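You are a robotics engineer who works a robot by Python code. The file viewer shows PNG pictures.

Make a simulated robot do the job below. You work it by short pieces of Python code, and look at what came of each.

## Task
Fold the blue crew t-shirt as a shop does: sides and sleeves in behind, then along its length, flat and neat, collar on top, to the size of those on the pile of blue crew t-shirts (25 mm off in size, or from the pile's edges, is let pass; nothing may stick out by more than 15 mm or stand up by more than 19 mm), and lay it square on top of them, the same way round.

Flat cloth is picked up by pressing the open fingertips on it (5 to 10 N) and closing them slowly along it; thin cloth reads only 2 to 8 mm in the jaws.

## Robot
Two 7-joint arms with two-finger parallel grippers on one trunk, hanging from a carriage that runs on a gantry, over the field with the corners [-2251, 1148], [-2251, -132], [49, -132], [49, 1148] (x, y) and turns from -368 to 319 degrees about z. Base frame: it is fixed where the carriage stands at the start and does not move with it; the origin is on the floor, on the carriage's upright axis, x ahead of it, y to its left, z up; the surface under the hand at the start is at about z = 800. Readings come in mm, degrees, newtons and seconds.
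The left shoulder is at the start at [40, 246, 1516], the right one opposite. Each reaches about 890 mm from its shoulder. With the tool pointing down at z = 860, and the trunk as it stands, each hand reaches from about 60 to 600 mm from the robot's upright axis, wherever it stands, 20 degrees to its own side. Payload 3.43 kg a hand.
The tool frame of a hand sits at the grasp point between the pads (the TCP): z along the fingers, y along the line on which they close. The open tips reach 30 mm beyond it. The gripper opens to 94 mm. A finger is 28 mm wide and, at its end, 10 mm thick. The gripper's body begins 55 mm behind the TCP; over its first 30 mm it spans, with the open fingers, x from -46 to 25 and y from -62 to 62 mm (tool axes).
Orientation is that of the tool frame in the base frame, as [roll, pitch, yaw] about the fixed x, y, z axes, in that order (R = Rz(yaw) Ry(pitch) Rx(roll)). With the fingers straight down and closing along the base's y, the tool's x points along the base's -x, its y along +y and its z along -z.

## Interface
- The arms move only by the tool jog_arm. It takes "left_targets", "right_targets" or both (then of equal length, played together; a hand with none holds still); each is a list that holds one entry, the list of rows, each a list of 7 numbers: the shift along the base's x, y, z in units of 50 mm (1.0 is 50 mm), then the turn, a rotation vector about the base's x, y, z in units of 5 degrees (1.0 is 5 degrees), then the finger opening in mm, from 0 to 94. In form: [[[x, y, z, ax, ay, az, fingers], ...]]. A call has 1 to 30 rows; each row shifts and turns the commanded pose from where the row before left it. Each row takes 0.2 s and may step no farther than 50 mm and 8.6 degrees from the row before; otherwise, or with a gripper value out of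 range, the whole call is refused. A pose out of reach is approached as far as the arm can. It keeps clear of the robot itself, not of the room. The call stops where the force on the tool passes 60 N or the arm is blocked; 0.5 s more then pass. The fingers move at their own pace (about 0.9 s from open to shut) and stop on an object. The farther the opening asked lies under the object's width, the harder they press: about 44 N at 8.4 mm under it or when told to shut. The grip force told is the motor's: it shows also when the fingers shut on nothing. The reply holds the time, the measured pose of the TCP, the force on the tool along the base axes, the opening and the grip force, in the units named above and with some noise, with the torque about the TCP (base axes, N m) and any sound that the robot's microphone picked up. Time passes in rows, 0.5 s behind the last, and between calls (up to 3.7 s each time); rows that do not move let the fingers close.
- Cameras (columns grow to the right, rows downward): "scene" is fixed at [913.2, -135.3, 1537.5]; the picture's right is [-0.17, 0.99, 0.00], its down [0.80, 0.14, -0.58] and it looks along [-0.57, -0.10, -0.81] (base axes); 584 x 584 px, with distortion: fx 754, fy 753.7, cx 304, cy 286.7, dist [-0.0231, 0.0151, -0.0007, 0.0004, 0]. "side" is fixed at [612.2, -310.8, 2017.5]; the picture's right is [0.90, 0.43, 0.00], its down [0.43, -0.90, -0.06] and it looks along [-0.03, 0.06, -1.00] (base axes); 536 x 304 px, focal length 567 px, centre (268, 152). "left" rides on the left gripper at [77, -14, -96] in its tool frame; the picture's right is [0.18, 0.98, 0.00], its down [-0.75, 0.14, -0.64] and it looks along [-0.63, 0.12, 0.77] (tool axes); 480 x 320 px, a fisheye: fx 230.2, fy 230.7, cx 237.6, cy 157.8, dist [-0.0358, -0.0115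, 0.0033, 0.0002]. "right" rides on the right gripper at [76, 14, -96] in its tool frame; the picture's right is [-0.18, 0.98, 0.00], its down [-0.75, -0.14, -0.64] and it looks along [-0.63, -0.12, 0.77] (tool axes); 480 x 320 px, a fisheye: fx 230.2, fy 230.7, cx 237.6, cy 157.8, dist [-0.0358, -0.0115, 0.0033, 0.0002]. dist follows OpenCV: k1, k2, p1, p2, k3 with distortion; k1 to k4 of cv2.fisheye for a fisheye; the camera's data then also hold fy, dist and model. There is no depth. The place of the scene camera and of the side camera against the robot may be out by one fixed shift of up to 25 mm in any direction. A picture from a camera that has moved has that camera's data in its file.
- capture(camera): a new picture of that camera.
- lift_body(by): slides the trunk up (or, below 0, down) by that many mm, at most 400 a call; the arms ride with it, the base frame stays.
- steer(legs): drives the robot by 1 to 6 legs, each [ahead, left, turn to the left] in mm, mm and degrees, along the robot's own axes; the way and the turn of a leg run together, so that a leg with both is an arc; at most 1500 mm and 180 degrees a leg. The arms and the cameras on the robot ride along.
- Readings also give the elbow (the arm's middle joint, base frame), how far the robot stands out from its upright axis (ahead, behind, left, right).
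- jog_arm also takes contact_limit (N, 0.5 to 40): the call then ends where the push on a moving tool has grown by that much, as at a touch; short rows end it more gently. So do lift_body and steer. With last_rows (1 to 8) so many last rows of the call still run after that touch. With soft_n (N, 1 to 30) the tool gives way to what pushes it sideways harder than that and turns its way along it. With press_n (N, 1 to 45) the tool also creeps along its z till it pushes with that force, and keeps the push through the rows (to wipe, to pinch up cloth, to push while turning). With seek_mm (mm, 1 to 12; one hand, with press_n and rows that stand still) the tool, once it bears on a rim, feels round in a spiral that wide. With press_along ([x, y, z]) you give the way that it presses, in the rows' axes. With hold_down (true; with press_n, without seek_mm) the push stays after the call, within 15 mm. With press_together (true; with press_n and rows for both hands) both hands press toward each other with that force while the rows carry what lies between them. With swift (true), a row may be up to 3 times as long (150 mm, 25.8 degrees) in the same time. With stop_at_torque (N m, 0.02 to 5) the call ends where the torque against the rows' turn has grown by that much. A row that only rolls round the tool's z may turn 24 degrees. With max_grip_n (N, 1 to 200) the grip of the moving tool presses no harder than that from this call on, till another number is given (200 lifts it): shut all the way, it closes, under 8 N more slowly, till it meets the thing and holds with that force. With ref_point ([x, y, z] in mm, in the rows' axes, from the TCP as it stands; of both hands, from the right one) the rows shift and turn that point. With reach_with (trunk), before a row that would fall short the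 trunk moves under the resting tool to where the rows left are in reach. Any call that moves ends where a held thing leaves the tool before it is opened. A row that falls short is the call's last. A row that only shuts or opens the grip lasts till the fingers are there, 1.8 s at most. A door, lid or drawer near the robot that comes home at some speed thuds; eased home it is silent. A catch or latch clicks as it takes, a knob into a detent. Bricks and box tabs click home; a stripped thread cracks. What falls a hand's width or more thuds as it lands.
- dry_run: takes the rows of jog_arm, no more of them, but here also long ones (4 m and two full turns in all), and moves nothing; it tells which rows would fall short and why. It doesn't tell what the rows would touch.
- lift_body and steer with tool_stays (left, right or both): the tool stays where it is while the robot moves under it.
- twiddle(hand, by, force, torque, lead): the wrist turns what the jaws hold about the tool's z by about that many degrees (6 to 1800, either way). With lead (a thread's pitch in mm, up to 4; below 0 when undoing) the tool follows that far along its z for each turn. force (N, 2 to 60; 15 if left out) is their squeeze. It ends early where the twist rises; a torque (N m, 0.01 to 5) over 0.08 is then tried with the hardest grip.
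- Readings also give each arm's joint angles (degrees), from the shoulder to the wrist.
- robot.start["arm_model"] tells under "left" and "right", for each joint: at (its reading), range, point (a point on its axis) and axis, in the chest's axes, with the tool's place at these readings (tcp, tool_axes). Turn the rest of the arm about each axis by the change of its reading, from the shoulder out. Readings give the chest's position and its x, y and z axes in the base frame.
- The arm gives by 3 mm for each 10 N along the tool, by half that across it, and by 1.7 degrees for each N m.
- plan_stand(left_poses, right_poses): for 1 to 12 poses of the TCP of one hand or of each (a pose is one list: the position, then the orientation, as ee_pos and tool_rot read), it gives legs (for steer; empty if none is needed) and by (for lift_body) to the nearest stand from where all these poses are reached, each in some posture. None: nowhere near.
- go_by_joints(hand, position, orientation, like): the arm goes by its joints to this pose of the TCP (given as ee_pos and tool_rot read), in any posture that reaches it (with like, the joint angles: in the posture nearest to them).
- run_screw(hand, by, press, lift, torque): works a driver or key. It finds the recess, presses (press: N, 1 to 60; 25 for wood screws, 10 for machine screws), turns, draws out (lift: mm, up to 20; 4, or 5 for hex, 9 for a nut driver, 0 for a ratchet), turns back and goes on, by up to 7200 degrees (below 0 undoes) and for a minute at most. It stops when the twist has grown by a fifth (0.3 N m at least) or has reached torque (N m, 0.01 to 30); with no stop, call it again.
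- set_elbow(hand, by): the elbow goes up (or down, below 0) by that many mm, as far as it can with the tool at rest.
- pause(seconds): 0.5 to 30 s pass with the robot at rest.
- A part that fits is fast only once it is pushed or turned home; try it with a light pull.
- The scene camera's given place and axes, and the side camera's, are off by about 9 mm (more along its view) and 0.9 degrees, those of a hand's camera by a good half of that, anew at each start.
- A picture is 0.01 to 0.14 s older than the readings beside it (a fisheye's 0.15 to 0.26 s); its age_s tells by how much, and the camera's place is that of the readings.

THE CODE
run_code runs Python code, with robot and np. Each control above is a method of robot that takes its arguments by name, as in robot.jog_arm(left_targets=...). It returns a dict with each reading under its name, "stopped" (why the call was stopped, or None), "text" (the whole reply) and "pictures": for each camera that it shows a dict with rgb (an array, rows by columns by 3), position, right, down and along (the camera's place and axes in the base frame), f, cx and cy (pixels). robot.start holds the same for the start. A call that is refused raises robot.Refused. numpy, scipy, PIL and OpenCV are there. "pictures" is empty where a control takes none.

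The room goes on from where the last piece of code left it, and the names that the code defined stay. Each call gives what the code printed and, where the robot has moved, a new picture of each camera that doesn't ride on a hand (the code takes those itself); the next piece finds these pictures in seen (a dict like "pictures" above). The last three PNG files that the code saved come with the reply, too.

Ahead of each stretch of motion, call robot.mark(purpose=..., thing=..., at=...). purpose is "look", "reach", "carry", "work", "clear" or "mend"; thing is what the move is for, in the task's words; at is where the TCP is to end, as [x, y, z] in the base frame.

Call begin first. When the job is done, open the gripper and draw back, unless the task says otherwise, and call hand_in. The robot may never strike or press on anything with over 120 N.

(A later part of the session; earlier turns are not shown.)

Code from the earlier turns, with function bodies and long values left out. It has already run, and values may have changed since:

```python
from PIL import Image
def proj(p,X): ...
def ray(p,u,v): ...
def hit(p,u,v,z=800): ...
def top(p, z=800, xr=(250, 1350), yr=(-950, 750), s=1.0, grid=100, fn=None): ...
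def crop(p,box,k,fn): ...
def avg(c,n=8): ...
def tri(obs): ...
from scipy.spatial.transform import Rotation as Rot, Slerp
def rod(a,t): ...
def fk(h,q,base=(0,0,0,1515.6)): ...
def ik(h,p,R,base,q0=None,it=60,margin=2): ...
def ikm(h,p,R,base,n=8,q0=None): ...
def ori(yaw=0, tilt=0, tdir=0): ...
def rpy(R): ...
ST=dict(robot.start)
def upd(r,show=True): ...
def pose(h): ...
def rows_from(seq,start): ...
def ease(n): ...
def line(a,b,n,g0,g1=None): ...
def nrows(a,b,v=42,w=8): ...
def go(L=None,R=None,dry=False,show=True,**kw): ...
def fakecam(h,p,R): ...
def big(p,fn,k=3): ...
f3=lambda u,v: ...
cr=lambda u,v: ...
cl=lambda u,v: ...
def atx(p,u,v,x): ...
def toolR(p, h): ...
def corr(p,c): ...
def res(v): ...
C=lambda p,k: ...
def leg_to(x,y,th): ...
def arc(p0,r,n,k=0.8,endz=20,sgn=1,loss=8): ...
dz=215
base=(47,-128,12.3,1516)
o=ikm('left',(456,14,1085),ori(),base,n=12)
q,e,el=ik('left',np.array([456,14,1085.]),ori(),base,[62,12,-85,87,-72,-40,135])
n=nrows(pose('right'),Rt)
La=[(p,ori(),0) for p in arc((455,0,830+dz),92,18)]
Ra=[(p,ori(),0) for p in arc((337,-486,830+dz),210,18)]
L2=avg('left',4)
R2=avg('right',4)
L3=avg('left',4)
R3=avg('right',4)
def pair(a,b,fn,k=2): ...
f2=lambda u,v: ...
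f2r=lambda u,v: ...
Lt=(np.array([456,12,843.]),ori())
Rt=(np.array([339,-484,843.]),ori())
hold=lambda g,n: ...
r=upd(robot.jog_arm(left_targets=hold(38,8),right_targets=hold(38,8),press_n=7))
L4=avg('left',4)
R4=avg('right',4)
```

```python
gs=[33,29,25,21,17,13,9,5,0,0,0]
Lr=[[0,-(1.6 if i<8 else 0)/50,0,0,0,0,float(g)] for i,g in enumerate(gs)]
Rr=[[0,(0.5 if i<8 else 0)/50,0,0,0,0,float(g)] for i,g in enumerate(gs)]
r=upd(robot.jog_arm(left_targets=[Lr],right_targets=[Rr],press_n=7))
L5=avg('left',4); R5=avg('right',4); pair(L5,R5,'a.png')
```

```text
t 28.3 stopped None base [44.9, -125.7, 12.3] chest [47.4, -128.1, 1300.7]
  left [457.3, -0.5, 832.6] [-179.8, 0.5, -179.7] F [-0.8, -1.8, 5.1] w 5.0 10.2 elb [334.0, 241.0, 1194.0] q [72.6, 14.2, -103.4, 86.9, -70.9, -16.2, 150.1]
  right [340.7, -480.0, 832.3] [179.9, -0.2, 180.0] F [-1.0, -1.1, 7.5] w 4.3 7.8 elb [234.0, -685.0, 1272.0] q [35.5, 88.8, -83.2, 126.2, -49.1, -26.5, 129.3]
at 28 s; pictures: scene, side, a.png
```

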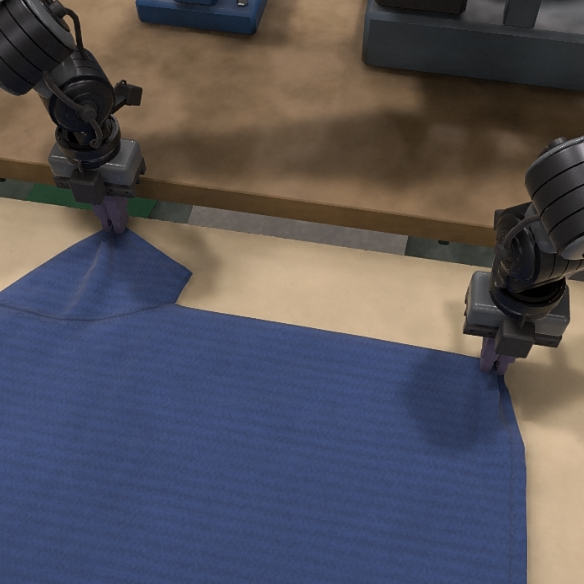

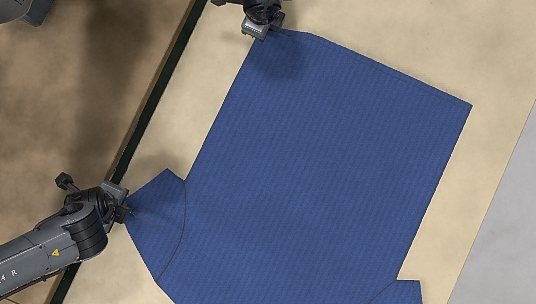

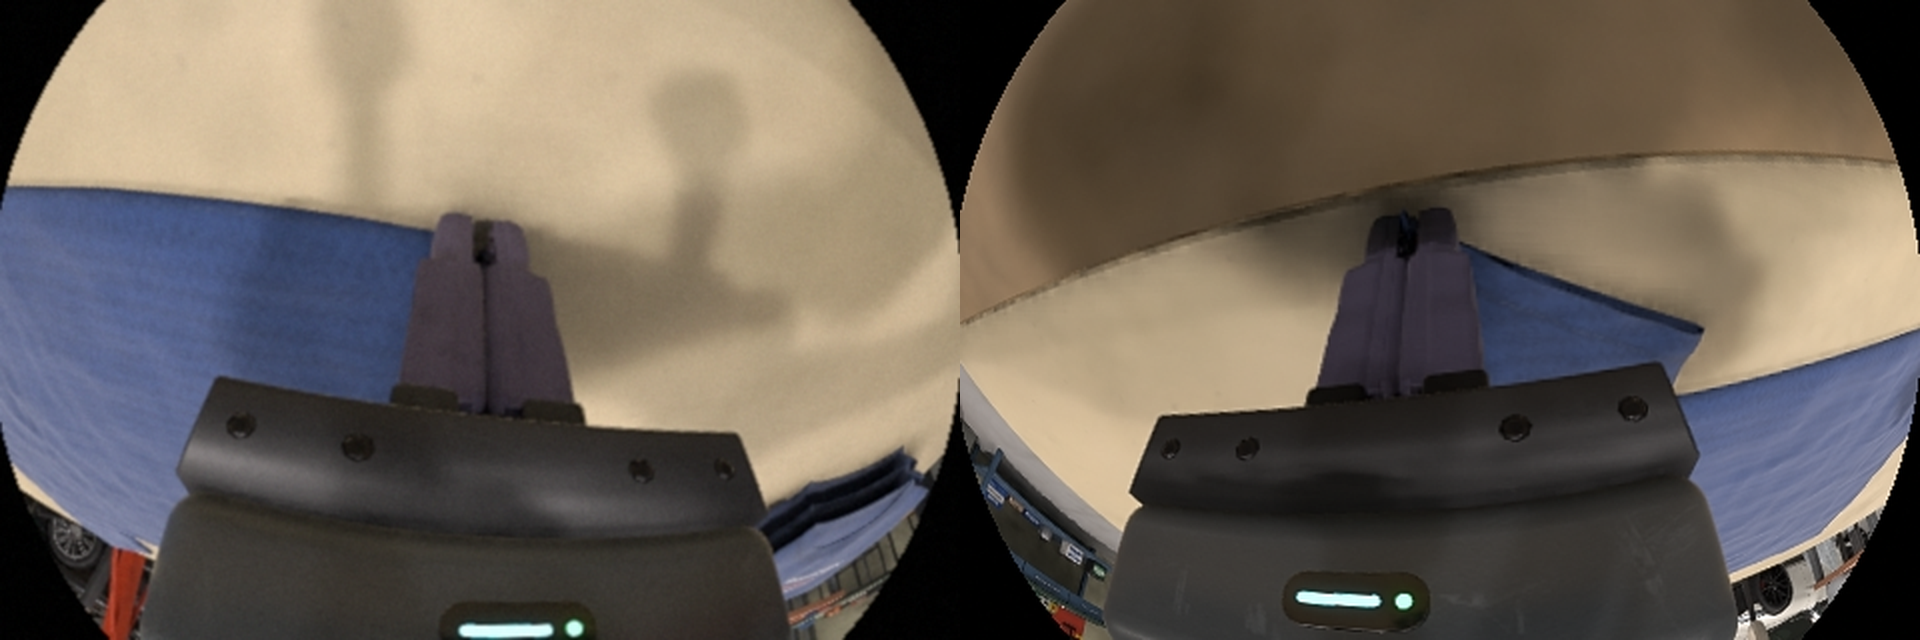

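```python
robot.mark(purpose='work',thing='near side and sleeve of the blue t-shirt',at=[745,-480,850])
pL0=pose('left')[0]; pR0=pose('right')[0]
def arcp(p0,r,t,k=0.82,endz=20,sgn=1,loss=8):
    a=np.pi*t; return np.array(p0)+[sgn*(r-loss/2)*(1-np.cos(a)),0,k*r*np.sin(a)+endz*t]
ts=0.45*ease(11)
go([(arcp(pL0,90,t),ori(),0) for t in ts],[(arcp(pR0,206,t),ori(),0) for t in ts])
def both(fn='a.png',n=3):
    global LL,RR
    LL=avg('left',n); RR=avg('right',n); pair(LL,RR,fn)
both()
```

```text
t 31.5 stopped None base [44.9, -125.7, 12.3] chest [46.8, -128.0, 1300.2]
  left [527.9, -1.5, 912.7] [-180.0, -0.3, -180.0] F [-2.1, -0.9, 0.8] w 5.0 10.1 elb [359.0, 213.0, 1255.0] q [83.6, 8.8, -102.9, 77.1, -75.2, -2.9, 146.5]
  right [509.3, -479.9, 1005.4] [-179.7, 0.2, -179.9] F [-1.9, 0.2, -1.7] w 4.3 7.5 elb [294.0, -663.1, 1305.0] q [98.0, 80.0, -104.1, 114.5, -83.9, -1.6, 136.3]
at 32 s; pictures: scene, side, a.png
```

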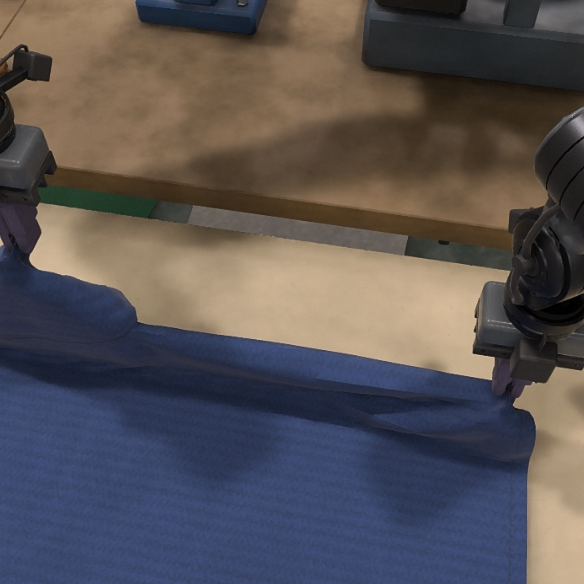

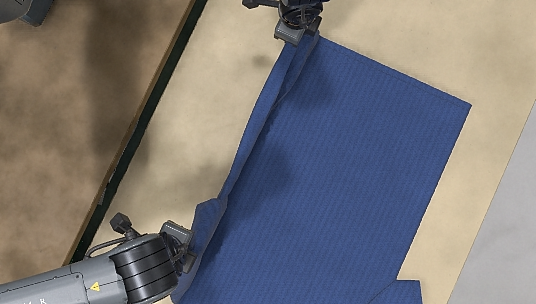

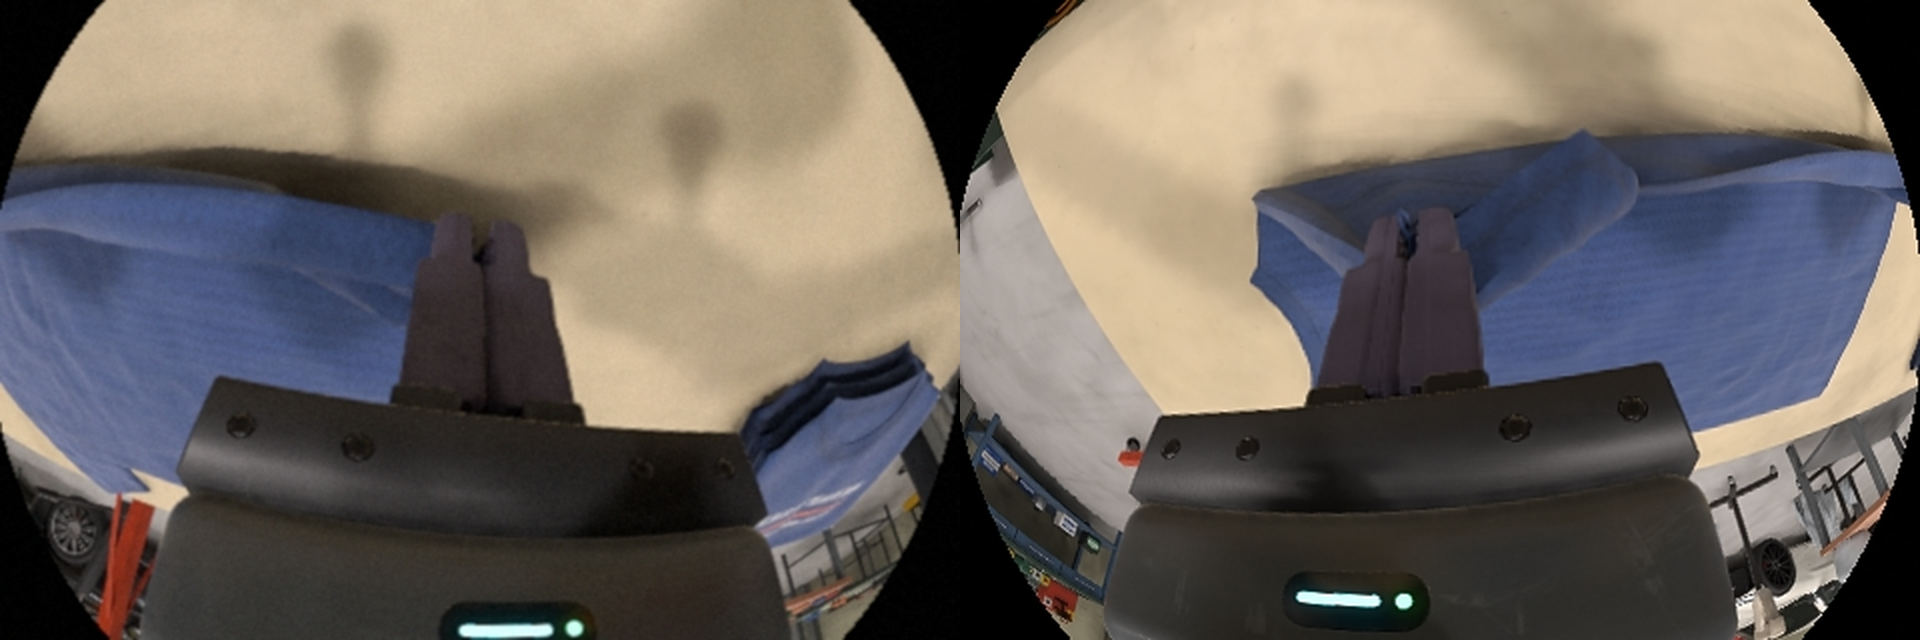

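```python
crop(seen['scene'],(0,200,584,500),3,'a.png'); crop(RR,(120,30,480,230),5,'b.png'); crop(seen['side'],(140,0,380,304),4,'c.png')
```

```text
at 32 s; pictures: a.png, b.png, c.png
```

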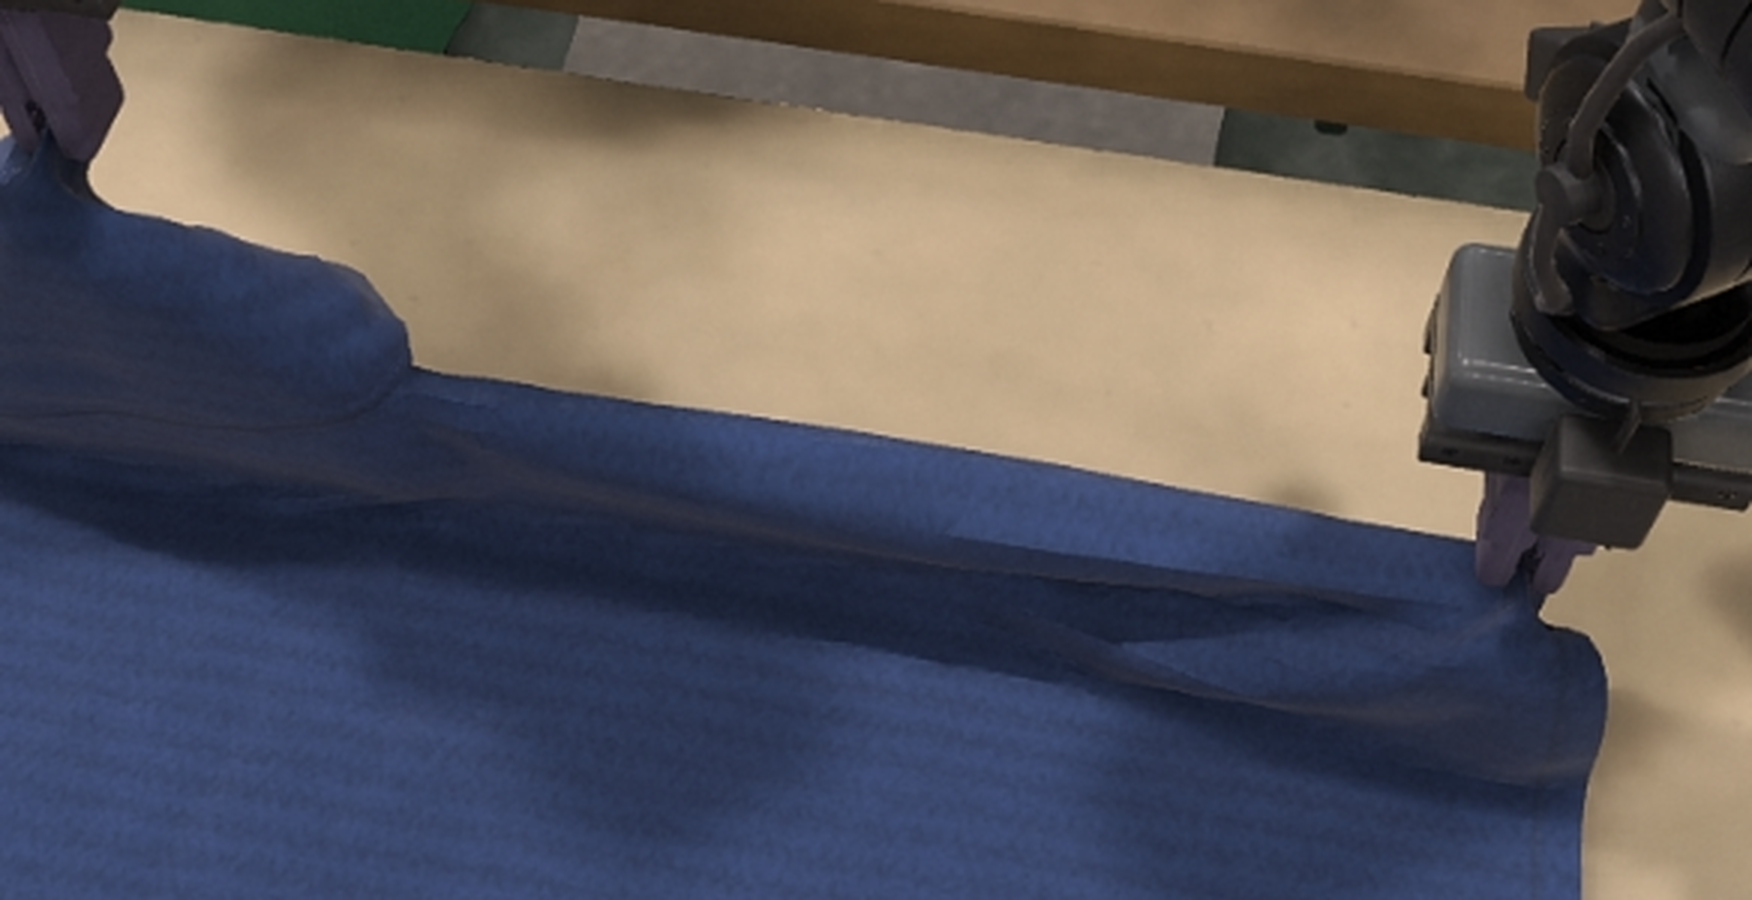

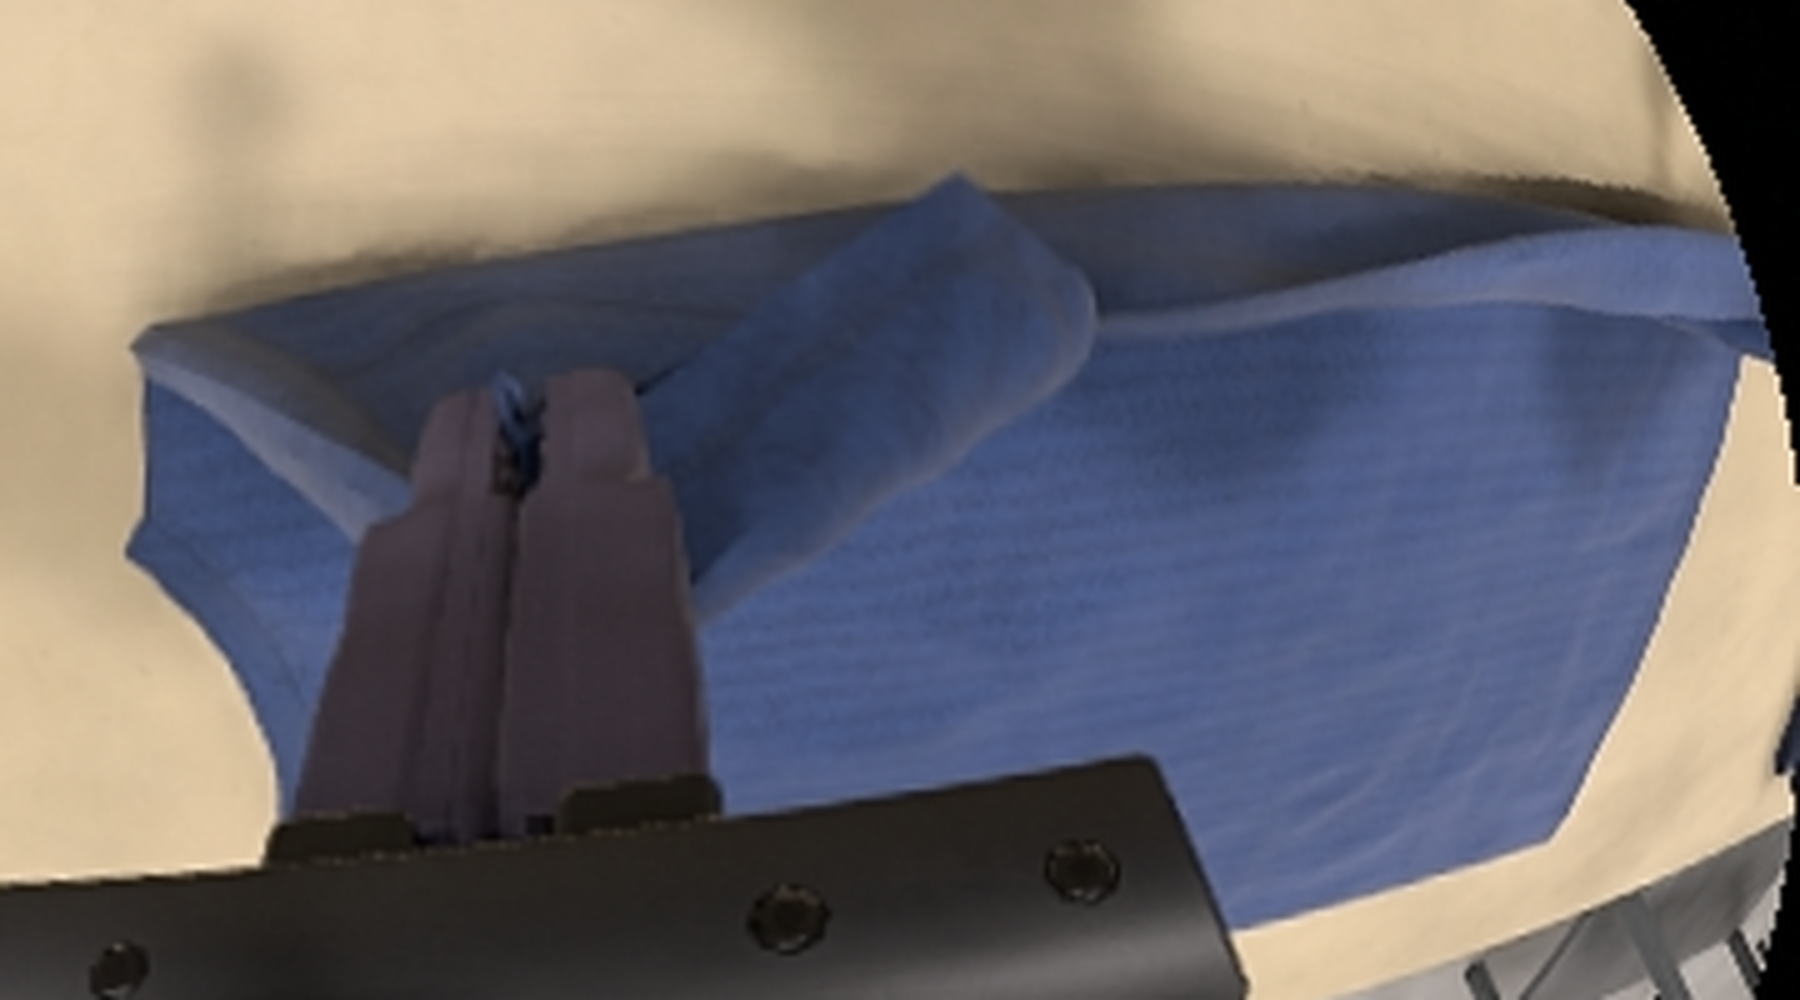

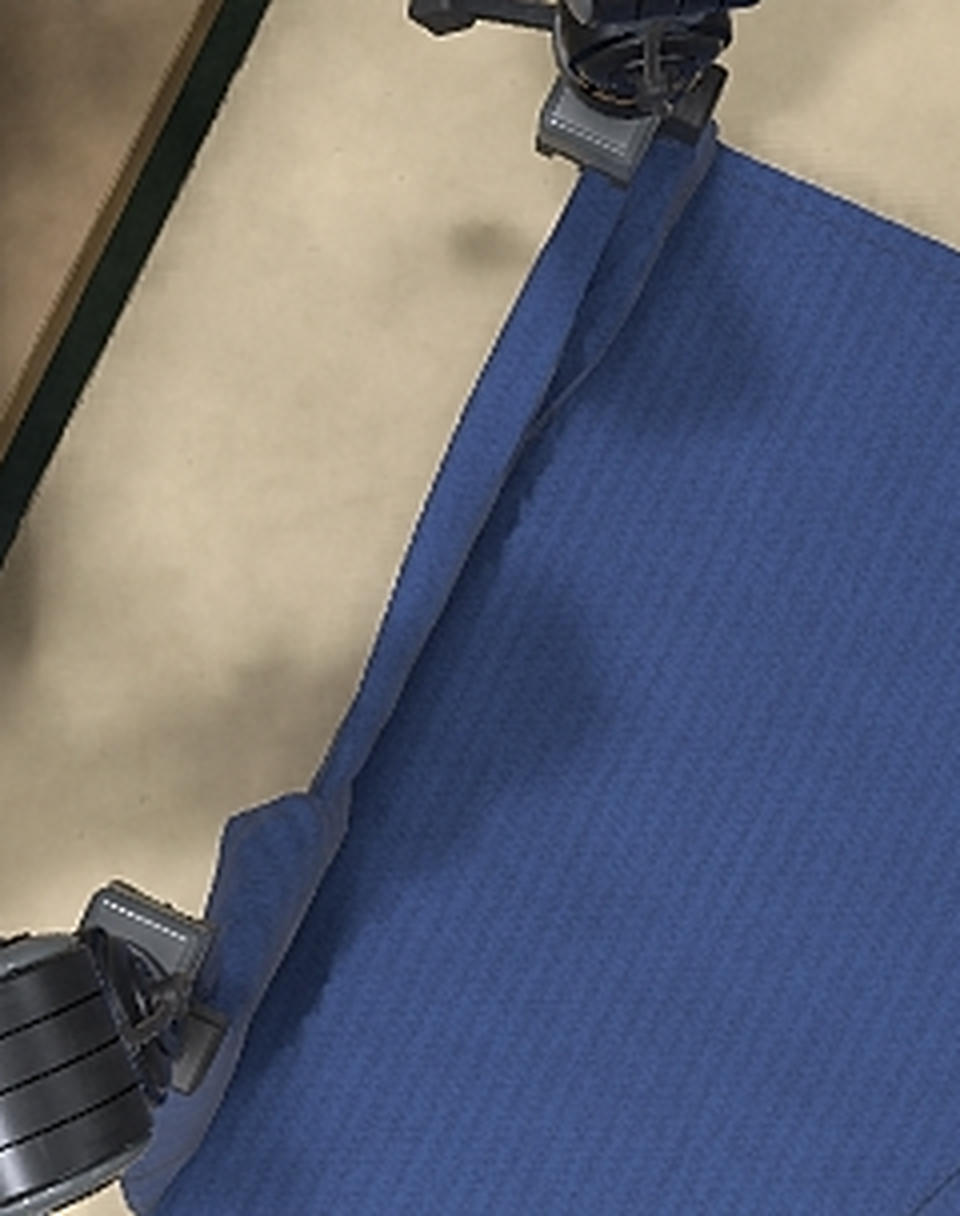

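```python
ts=0.45+0.55*ease(13)
go([(arcp(pL0,90,t,endz=25),ori(),0) for t in ts],[(arcp(pR0,206,t,endz=25),ori(),0) for t in ts])
both()
def sidetop(fn='b.png',z=806,xr=(300,1100),yr=(-700,150),s=1.6):
    global SD
    SD=avg('side',3); top(C(SD,'side'),z=z,xr=xr,yr=yr,s=s,grid=50,fn=fn)
sidetop()
```

```text
t 35.4 stopped None base [44.9, -125.7, 12.3] chest [46.9, -127.9, 1300.9]
  left [629.0, -0.4, 857.2] [179.9, 0.2, -180.0] F [-1.9, -2.0, 0.5] w 5.0 10.2 elb [358.0, 64.0, 1214.0] q [77.3, -17.0, -123.6, 21.7, -66.0, 21.8, 124.9]
  right [745.1, -479.7, 857.5] [179.9, -0.3, 179.5] F [-0.8, -1.1, -1.9] w 4.3 8.0 elb [461.0, -416.0, 1211.0] q [77.6, 24.9, -134.5, 19.8, -55.7, 40.0, 114.8]
at 36 s; pictures: scene, side, a.png, b.png
```

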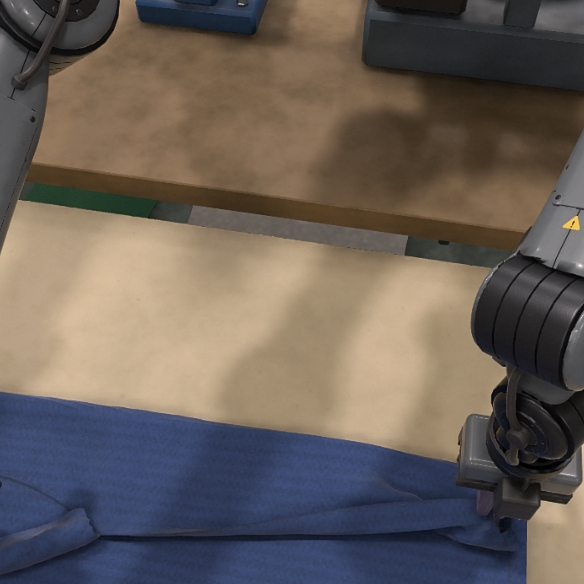

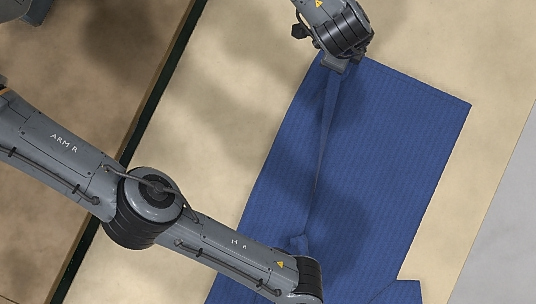

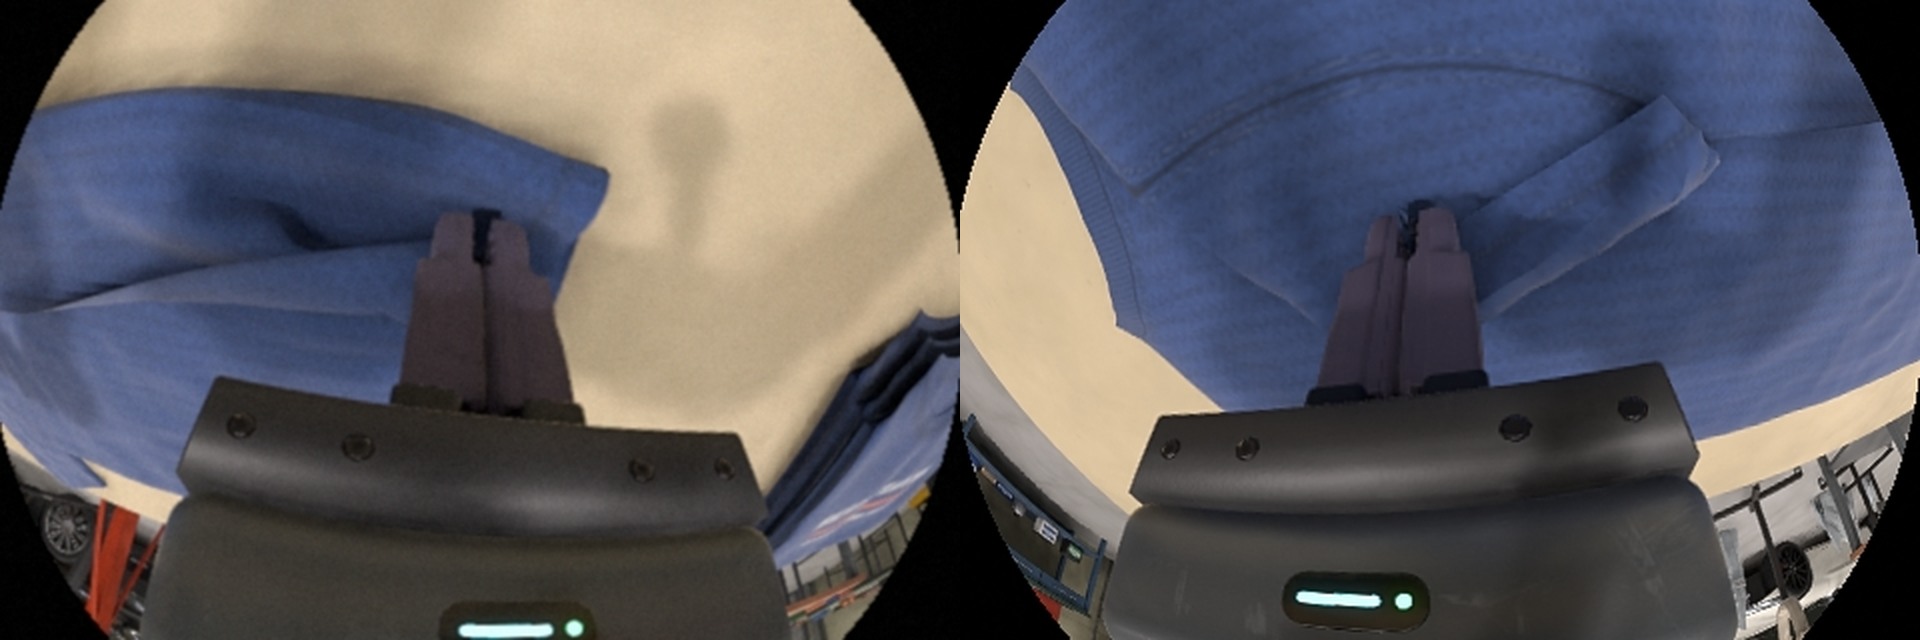

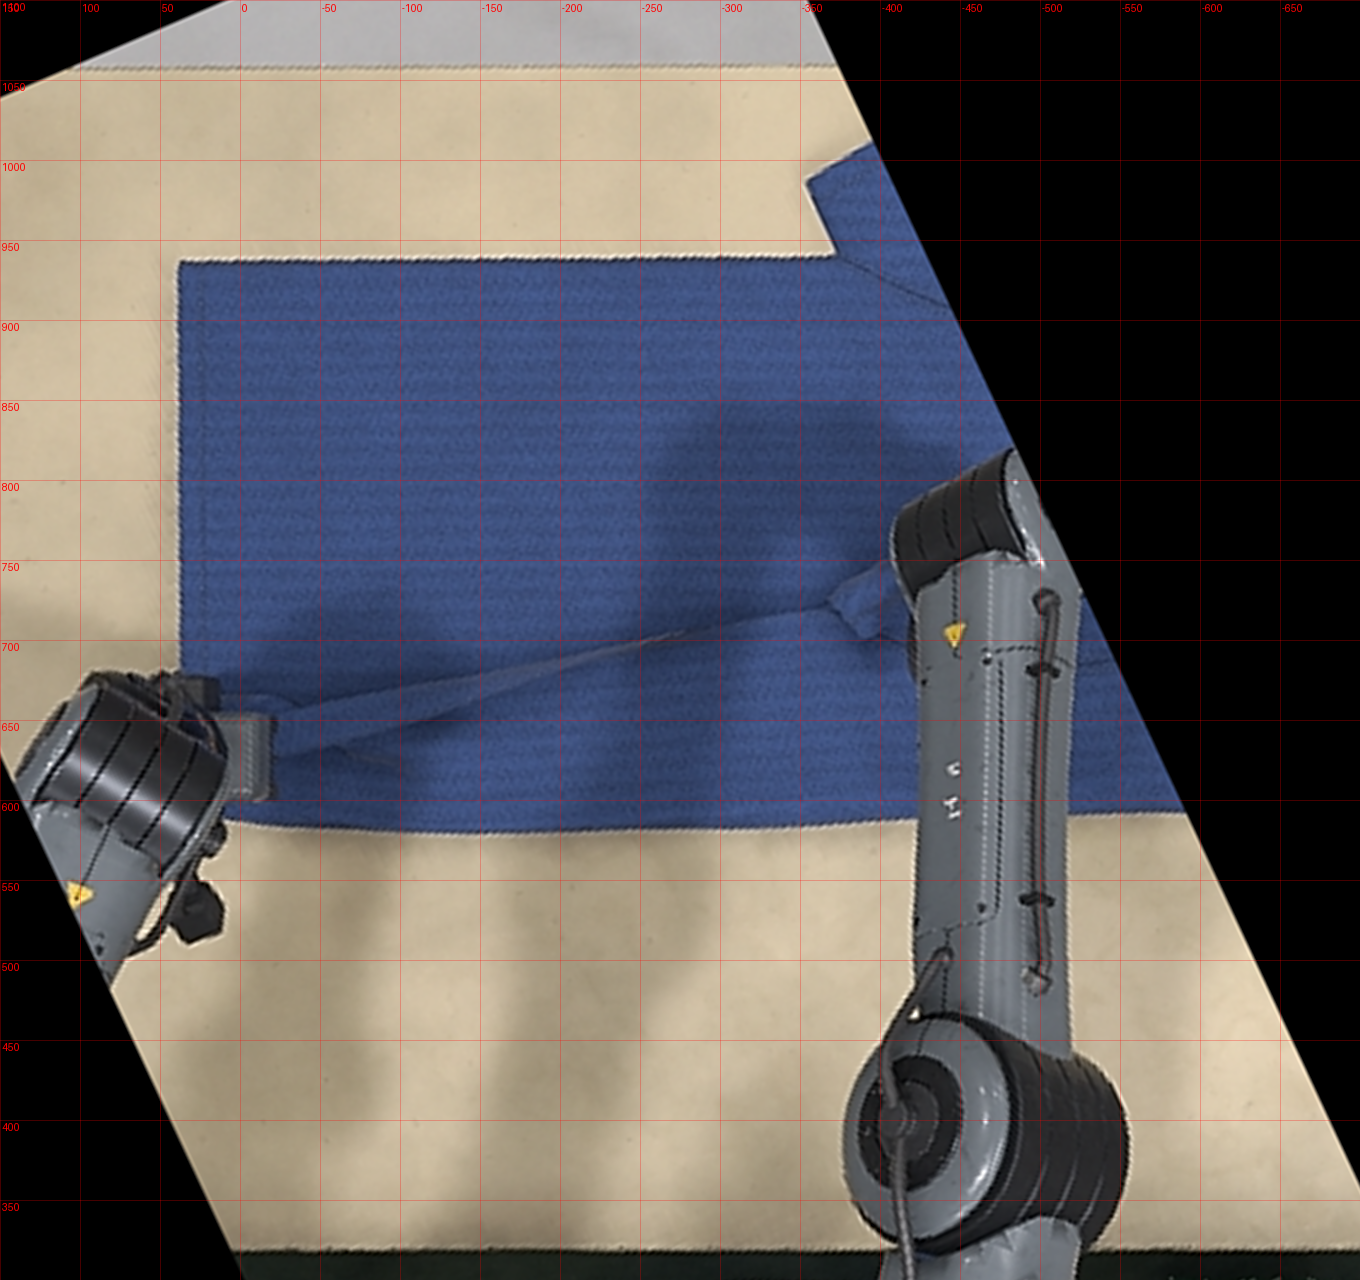

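```python
from scipy.interpolate import PchipInterpolator
def spl(way,n,Rs=None,g=0,knots=None):
    W=np.array(way,float); k=np.linspace(0,1,len(W)) if knots is None else np.array(knots,float)
    f=PchipInterpolator(k,W,axis=0); ts=np.clip(ease(n),0,1)
    if Rs is None: Rs=[ori()]*len(W)
    sl=Slerp(k,Rot.from_matrix(np.array(Rs)))
    gs=np.interp(ts,k,g if np.ndim(g) else [g]*len(W))
    return [(f(t),sl(t).as_matrix(),gg) for t,gg in zip(ts,gs)]
robot.mark(purpose='mend',thing='near side fold of the blue t-shirt',at=[748,-480,850])
H=832.5
Lw=[pose('left')[0],(585,0,H+72),(540,0,H+85),(503,0,H+56)]
Rw=[pose('right')[0],(650,-480,H+140),(565,-480,H+192),(487,-480,H+152)]
go(spl(Lw,15),spl(Rw,15))
both(); sidetop()
```

```text
t 39.3 stopped None base [44.9, -125.7, 12.3] chest [46.9, -127.9, 1300.6]
  left [503.6, 0.6, 888.1] [-180.0, -0.3, 180.0] F [-0.9, -1.8, 0.9] w 5.0 10.0 elb [356.0, 222.0, 1254.0] q [83.8, 10.2, -108.2, 82.4, -70.2, -3.3, 150.4]
  right [486.5, -480.4, 984.2] [179.8, 0.2, -180.0] F [-1.2, 0.1, -0.6] w 4.3 8.0 elb [280.0, -669.0, 1309.0] q [108.9, 82.2, -120.2, 118.4, -78.4, -3.2, 137.3]
at 40 s; pictures: scene, side, a.png, b.png
```

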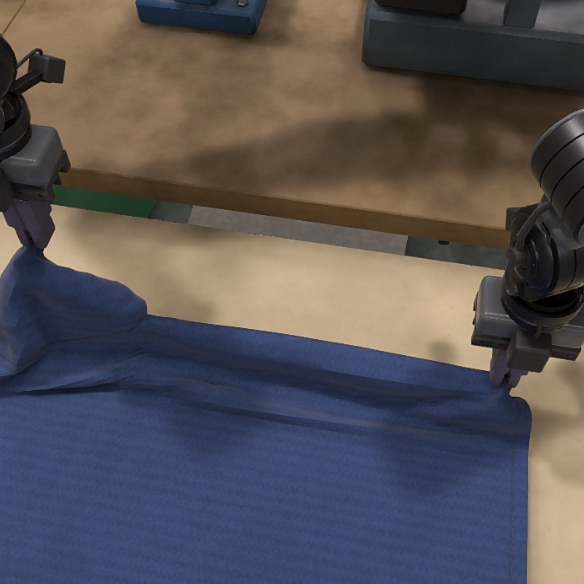

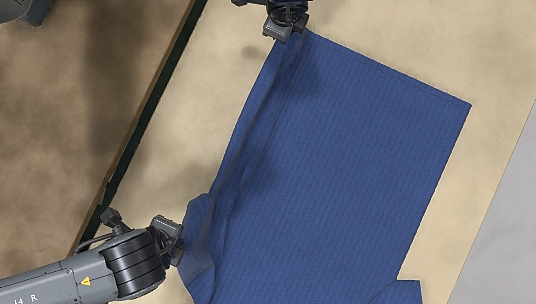

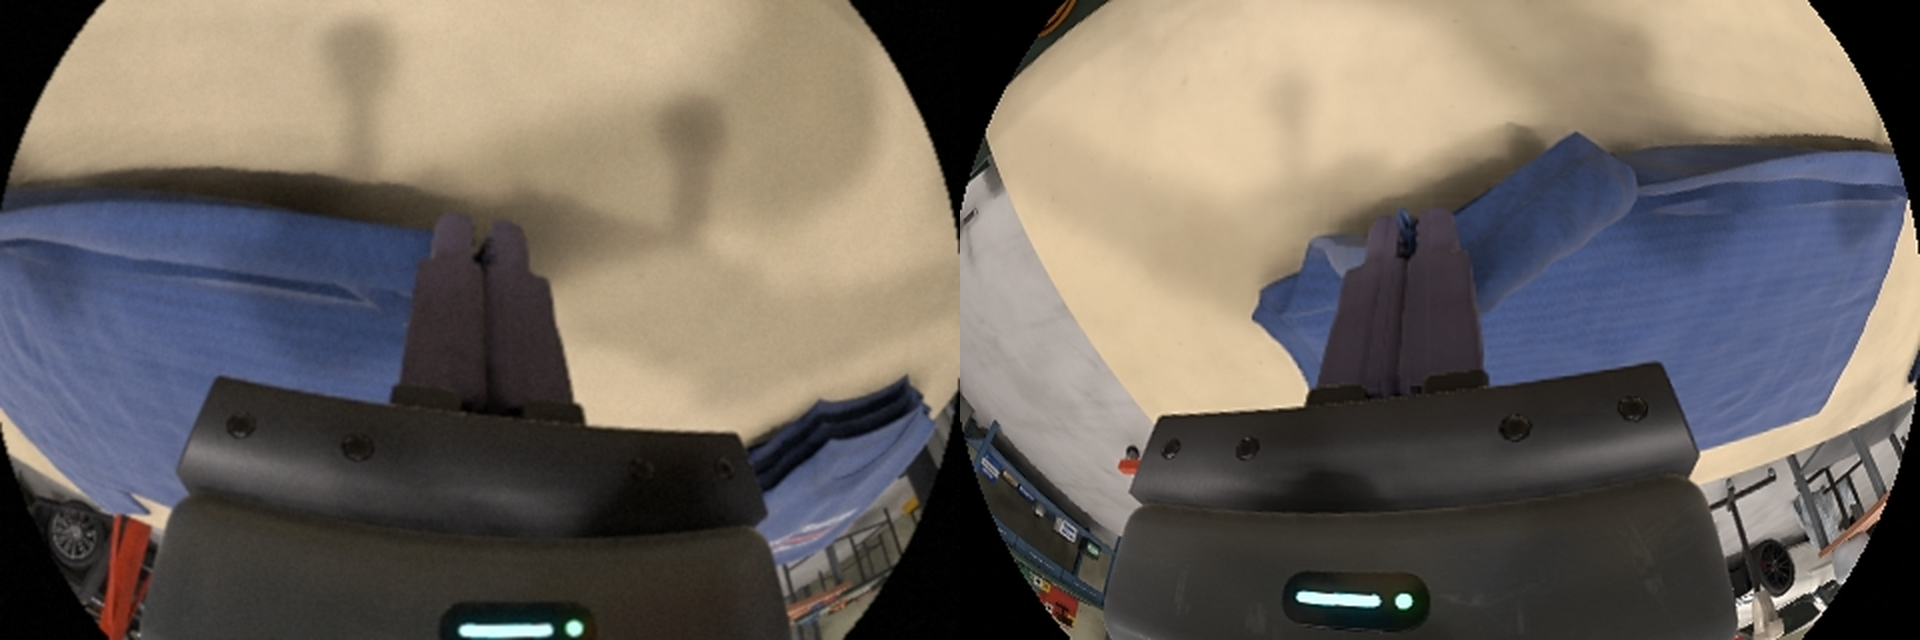

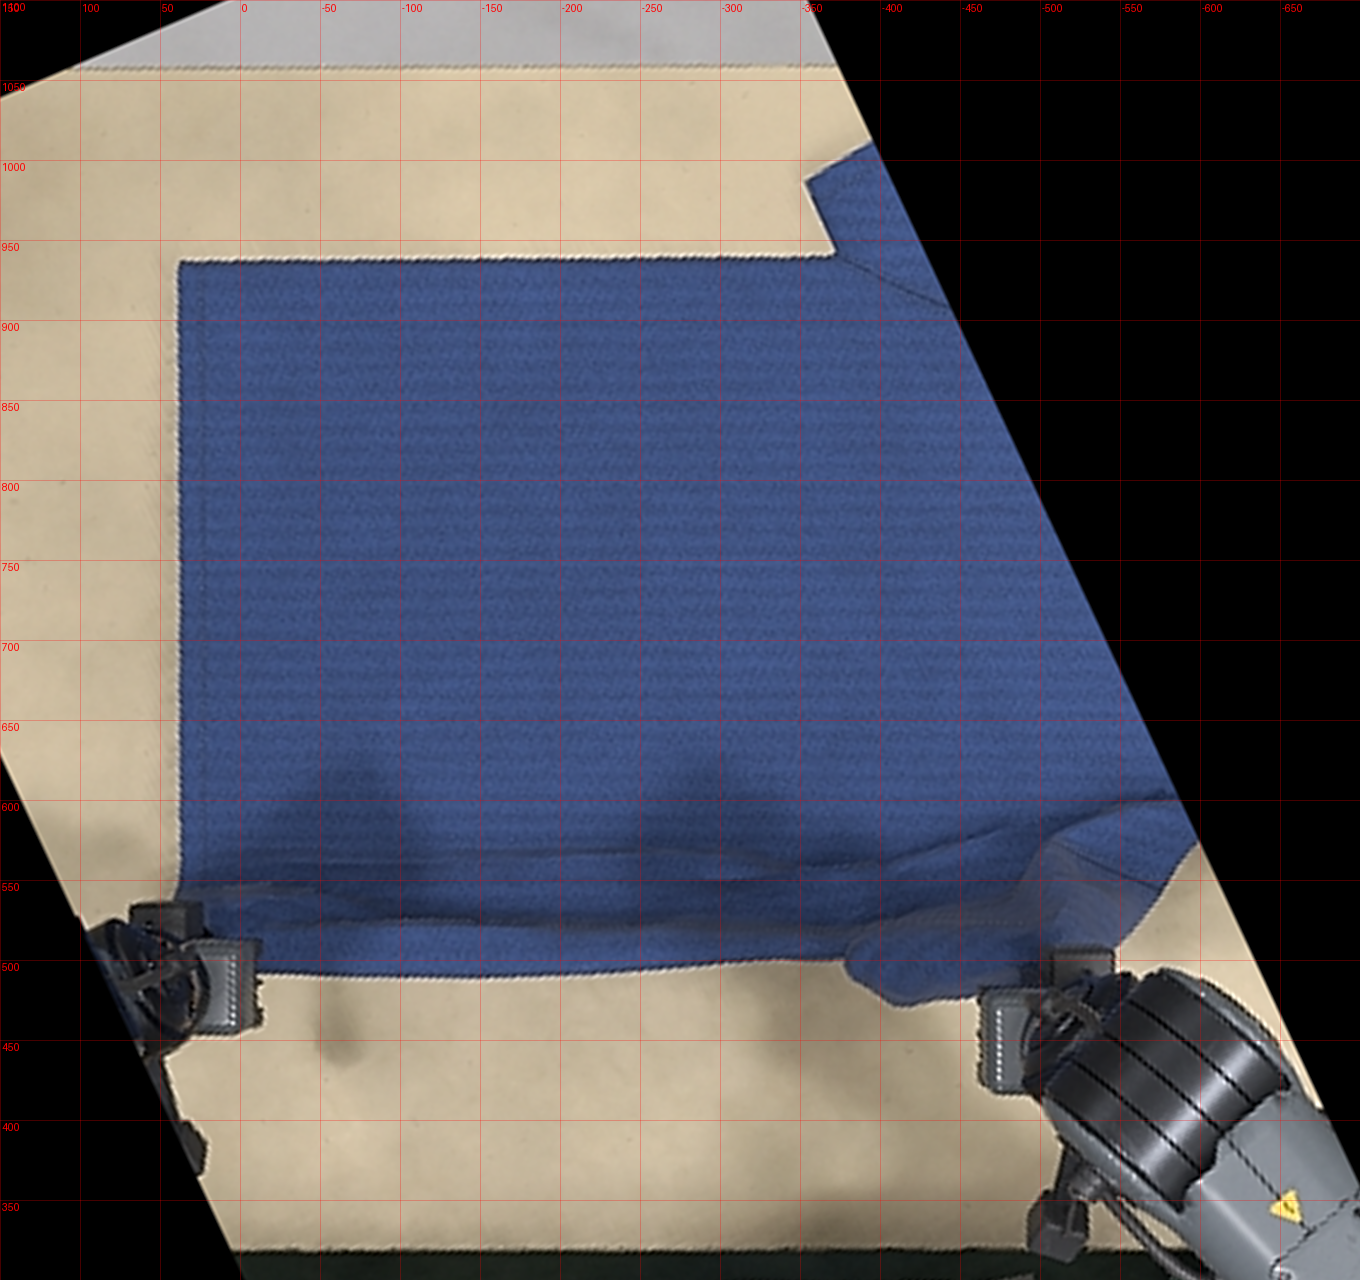

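```python
def tip(h): p,R=pose(h); return p+30*R[:,2]
def tspl(way,n,Rs,g=0,knots=None):
    return [(p-30*R[:,2],R,gg) for p,R,gg in spl(way,n,Rs,g,knots)]
Z=802.5
for tl,tr in [(-30,-45),(-40,-55),(-20,-35)]:
    Lw=[tip('left'),(400,0,Z+80),(290,0,Z+100)]; LR=[ori(),ori(0,tl/2),ori(0,tl)]
    Rw=[tip('right'),(355,-480,Z+185),(232,-480,Z+212)]; RRs=[ori(),ori(0,tr/2),ori(0,tr)]
    go(tspl(Lw,16,LR),tspl(Rw,16,RRs),dry=True)
    base=(47,-128,12.3,1300)
    for h,w,R in(('left',Lw,LR),('right',Rw,RRs)):
        q=ST[h+'_joint angles']
        for p,Rr_,g in tspl(w,16,R): q,e,el=ik(h,p,Rr_,base,q)
        print(h,q.round(),round(e,1),el.round())
```

```text
right hand would fall short: row 5, 6, 7, 8, 9, 10, 11, 12, 13, 14, 15, 16 (row 5: joint 3, 5 at its end (1 is at the shoulder); short by 6.0 mm and 1.0 degrees; another posture of the arm reaches the last pose; with reach_with the robot looks for a place from which the rows are in reach)
left [  82.   17. -105.  106.  -82.   17.  166.] 0.0 [ 341.  257. 1246.]
right [ 118.   68. -145.  136.  -82.   30.  157.] 61.8 [ 338. -632. 1345.]
right hand would fall short: row 6, 7, 8, 9, 10, 11, 12, 13, 14, 15 (row 6: joint 3, 5 at its end (1 is at the shoulder); short by 17.0 mm and 4.0 degrees; another posture of the arm reaches the last pose; with reach_with the robot looks for a place from which the rows are in reach)
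left [  84.   12. -111.   97.  -82.   29.  159.] 0.0 [ 351.  233. 1252.]
right [ 113.   65. -145.  130.  -82.   36.  152.] 58.6 [ 353. -621. 1338.]
right hand would fall short: row 5, 6, 7, 8, 9, 10, 11, 12, 13, 14, 15, 16 (row 5: joint 3, 5 at its end (1 is at the shoulder); short by 10.0 mm and 1.0 degrees; another posture of the arm reaches the last pose; with reach_with the robot looks for a place from which the rows are in reach)
left [  80.   20. -102.  114.  -82.    6.  170.] 7.5 [ 330.  276. 1239.]
right [ 123.   70. -145.  142.  -82.   24.  163.] 67.3 [ 327. -639. 1350.]
at 40 s; pictures: scene, side
```

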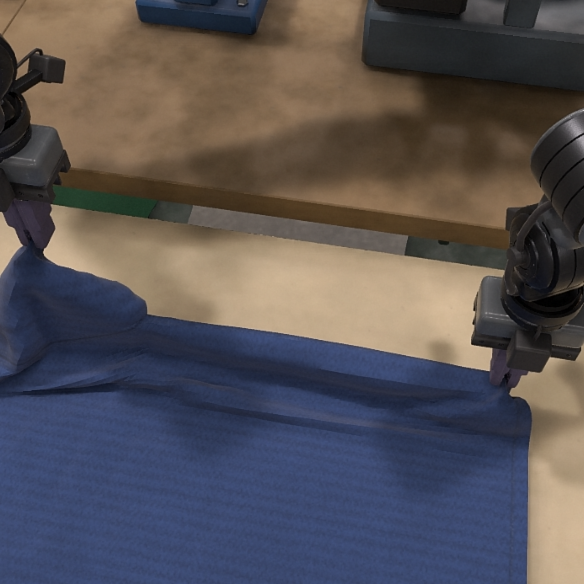

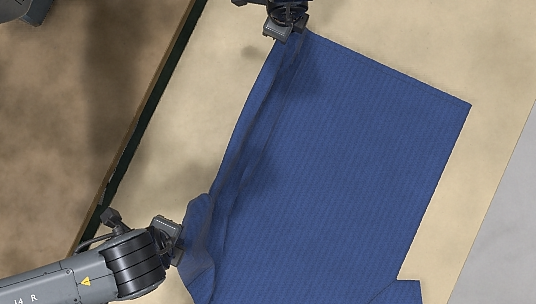

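```python
for up,hl,hr,tl,tr in [(100,130,230,-30,-45),(150,130,230,-30,-45),(150,130,230,-15,-30),(200,130,230,-15,-20),(200,130,230,0,0)]:
    Lw=[tip('left'),(410,0,Z+hl-up),(310,0,Z+hl-up)]; LR=[ori(),ori(0,tl/2),ori(0,tl)]
    Rw=[tip('right'),(370,-480,Z+hr-up),(242,-480,Z+hr-up)]; RRs=[ori(),ori(0,tr/2),ori(0,tr)]
    print(up,tl,tr); go(tspl(Lw,16,LR),tspl(Rw,16,RRs),dry=True)
```

```text
100 -30 -45
right hand would fall short: row 15 (row 15: joint 3, 5 at its end (1 is at the shoulder); short by 8.0 mm and 1.0 degrees; another posture of the arm reaches the last pose; with reach_with the robot looks for a place from which the rows are in reach)
150 -30 -45
every row is in reach
150 -15 -30
every row is in reach
200 -15 -20
every row is in reach
200 0 0
every row is in reach
at 40 s; pictures: scene, side
```

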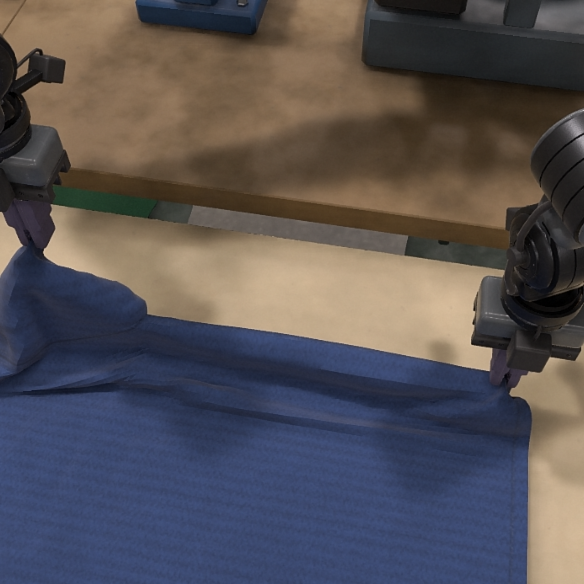

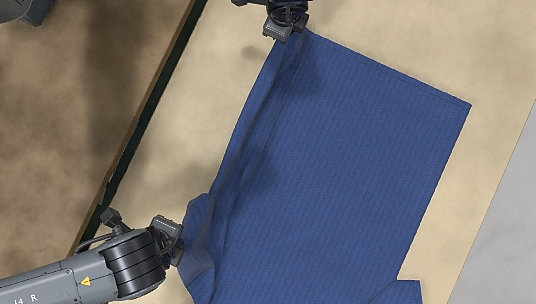

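```python
robot.mark(purpose='work',thing='blue t-shirt, drawn nearer by its held side',at=[260,-480,1050])
r=upd(robot.lift_body(by=150,tool_stays='both'))
Lw=[tip('left'),(415,0,Z+90),(330,0,Z+112)]; LR=[ori(),ori(0,-12),ori(0,-25)]
Rw=[tip('right'),(380,-480,Z+190),(275,-480,Z+215)]; RRs=[ori(),ori(0,-17),ori(0,-35)]
Ls,Rs=tspl(Lw,20,LR),tspl(Rw,20,RRs)
r=go(Ls,Rs,dry=True)
if 'every row' in r['text']: go(Ls,Rs)
both(); sidetop()
```

```text
t 42.6 stopped None base [44.9, -125.7, 12.3] chest [46.9, -128.0, 1449.1]
  left [502.7, 0.5, 887.2] [-180.0, -0.4, 180.0] F [-0.4, -2.0, -0.9] w 5.0 10.4 elb [344.0, 170.0, 1317.0] q [69.7, 1.8, -118.1, 60.1, -55.7, -4.0, 139.9]
  right [486.5, -480.3, 983.6] [179.8, 0.2, -179.9] F [-0.2, -1.0, -0.6] w 4.3 7.4 elb [331.0, -639.0, 1430.0] q [90.7, 71.5, -130.3, 105.5, -51.0, -9.6, 132.6]
every row is in reach
t 47.2 stopped None base [44.9, -125.7, 12.3] chest [47.1, -128.0, 1451.6]
  left [343.8, -0.5, 942.6] [-179.9, -24.7, -180.0] F [-0.3, -1.9, -0.3] w 5.0 10.6 elb [334.0, 219.0, 1324.0] q [69.8, 10.4, -112.0, 83.3, -74.0, 4.9, 151.8]
  right [292.6, -480.0, 1042.3] [-179.8, -35.2, 179.9] F [1.9, 0.8, -1.2] w 4.3 7.7 elb [295.0, -660.0, 1423.0] q [81.9, 78.5, -119.8, 119.1, -79.9, 7.8, 139.8]
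at 48 s; pictures: scene, side, a.png, b.png
```

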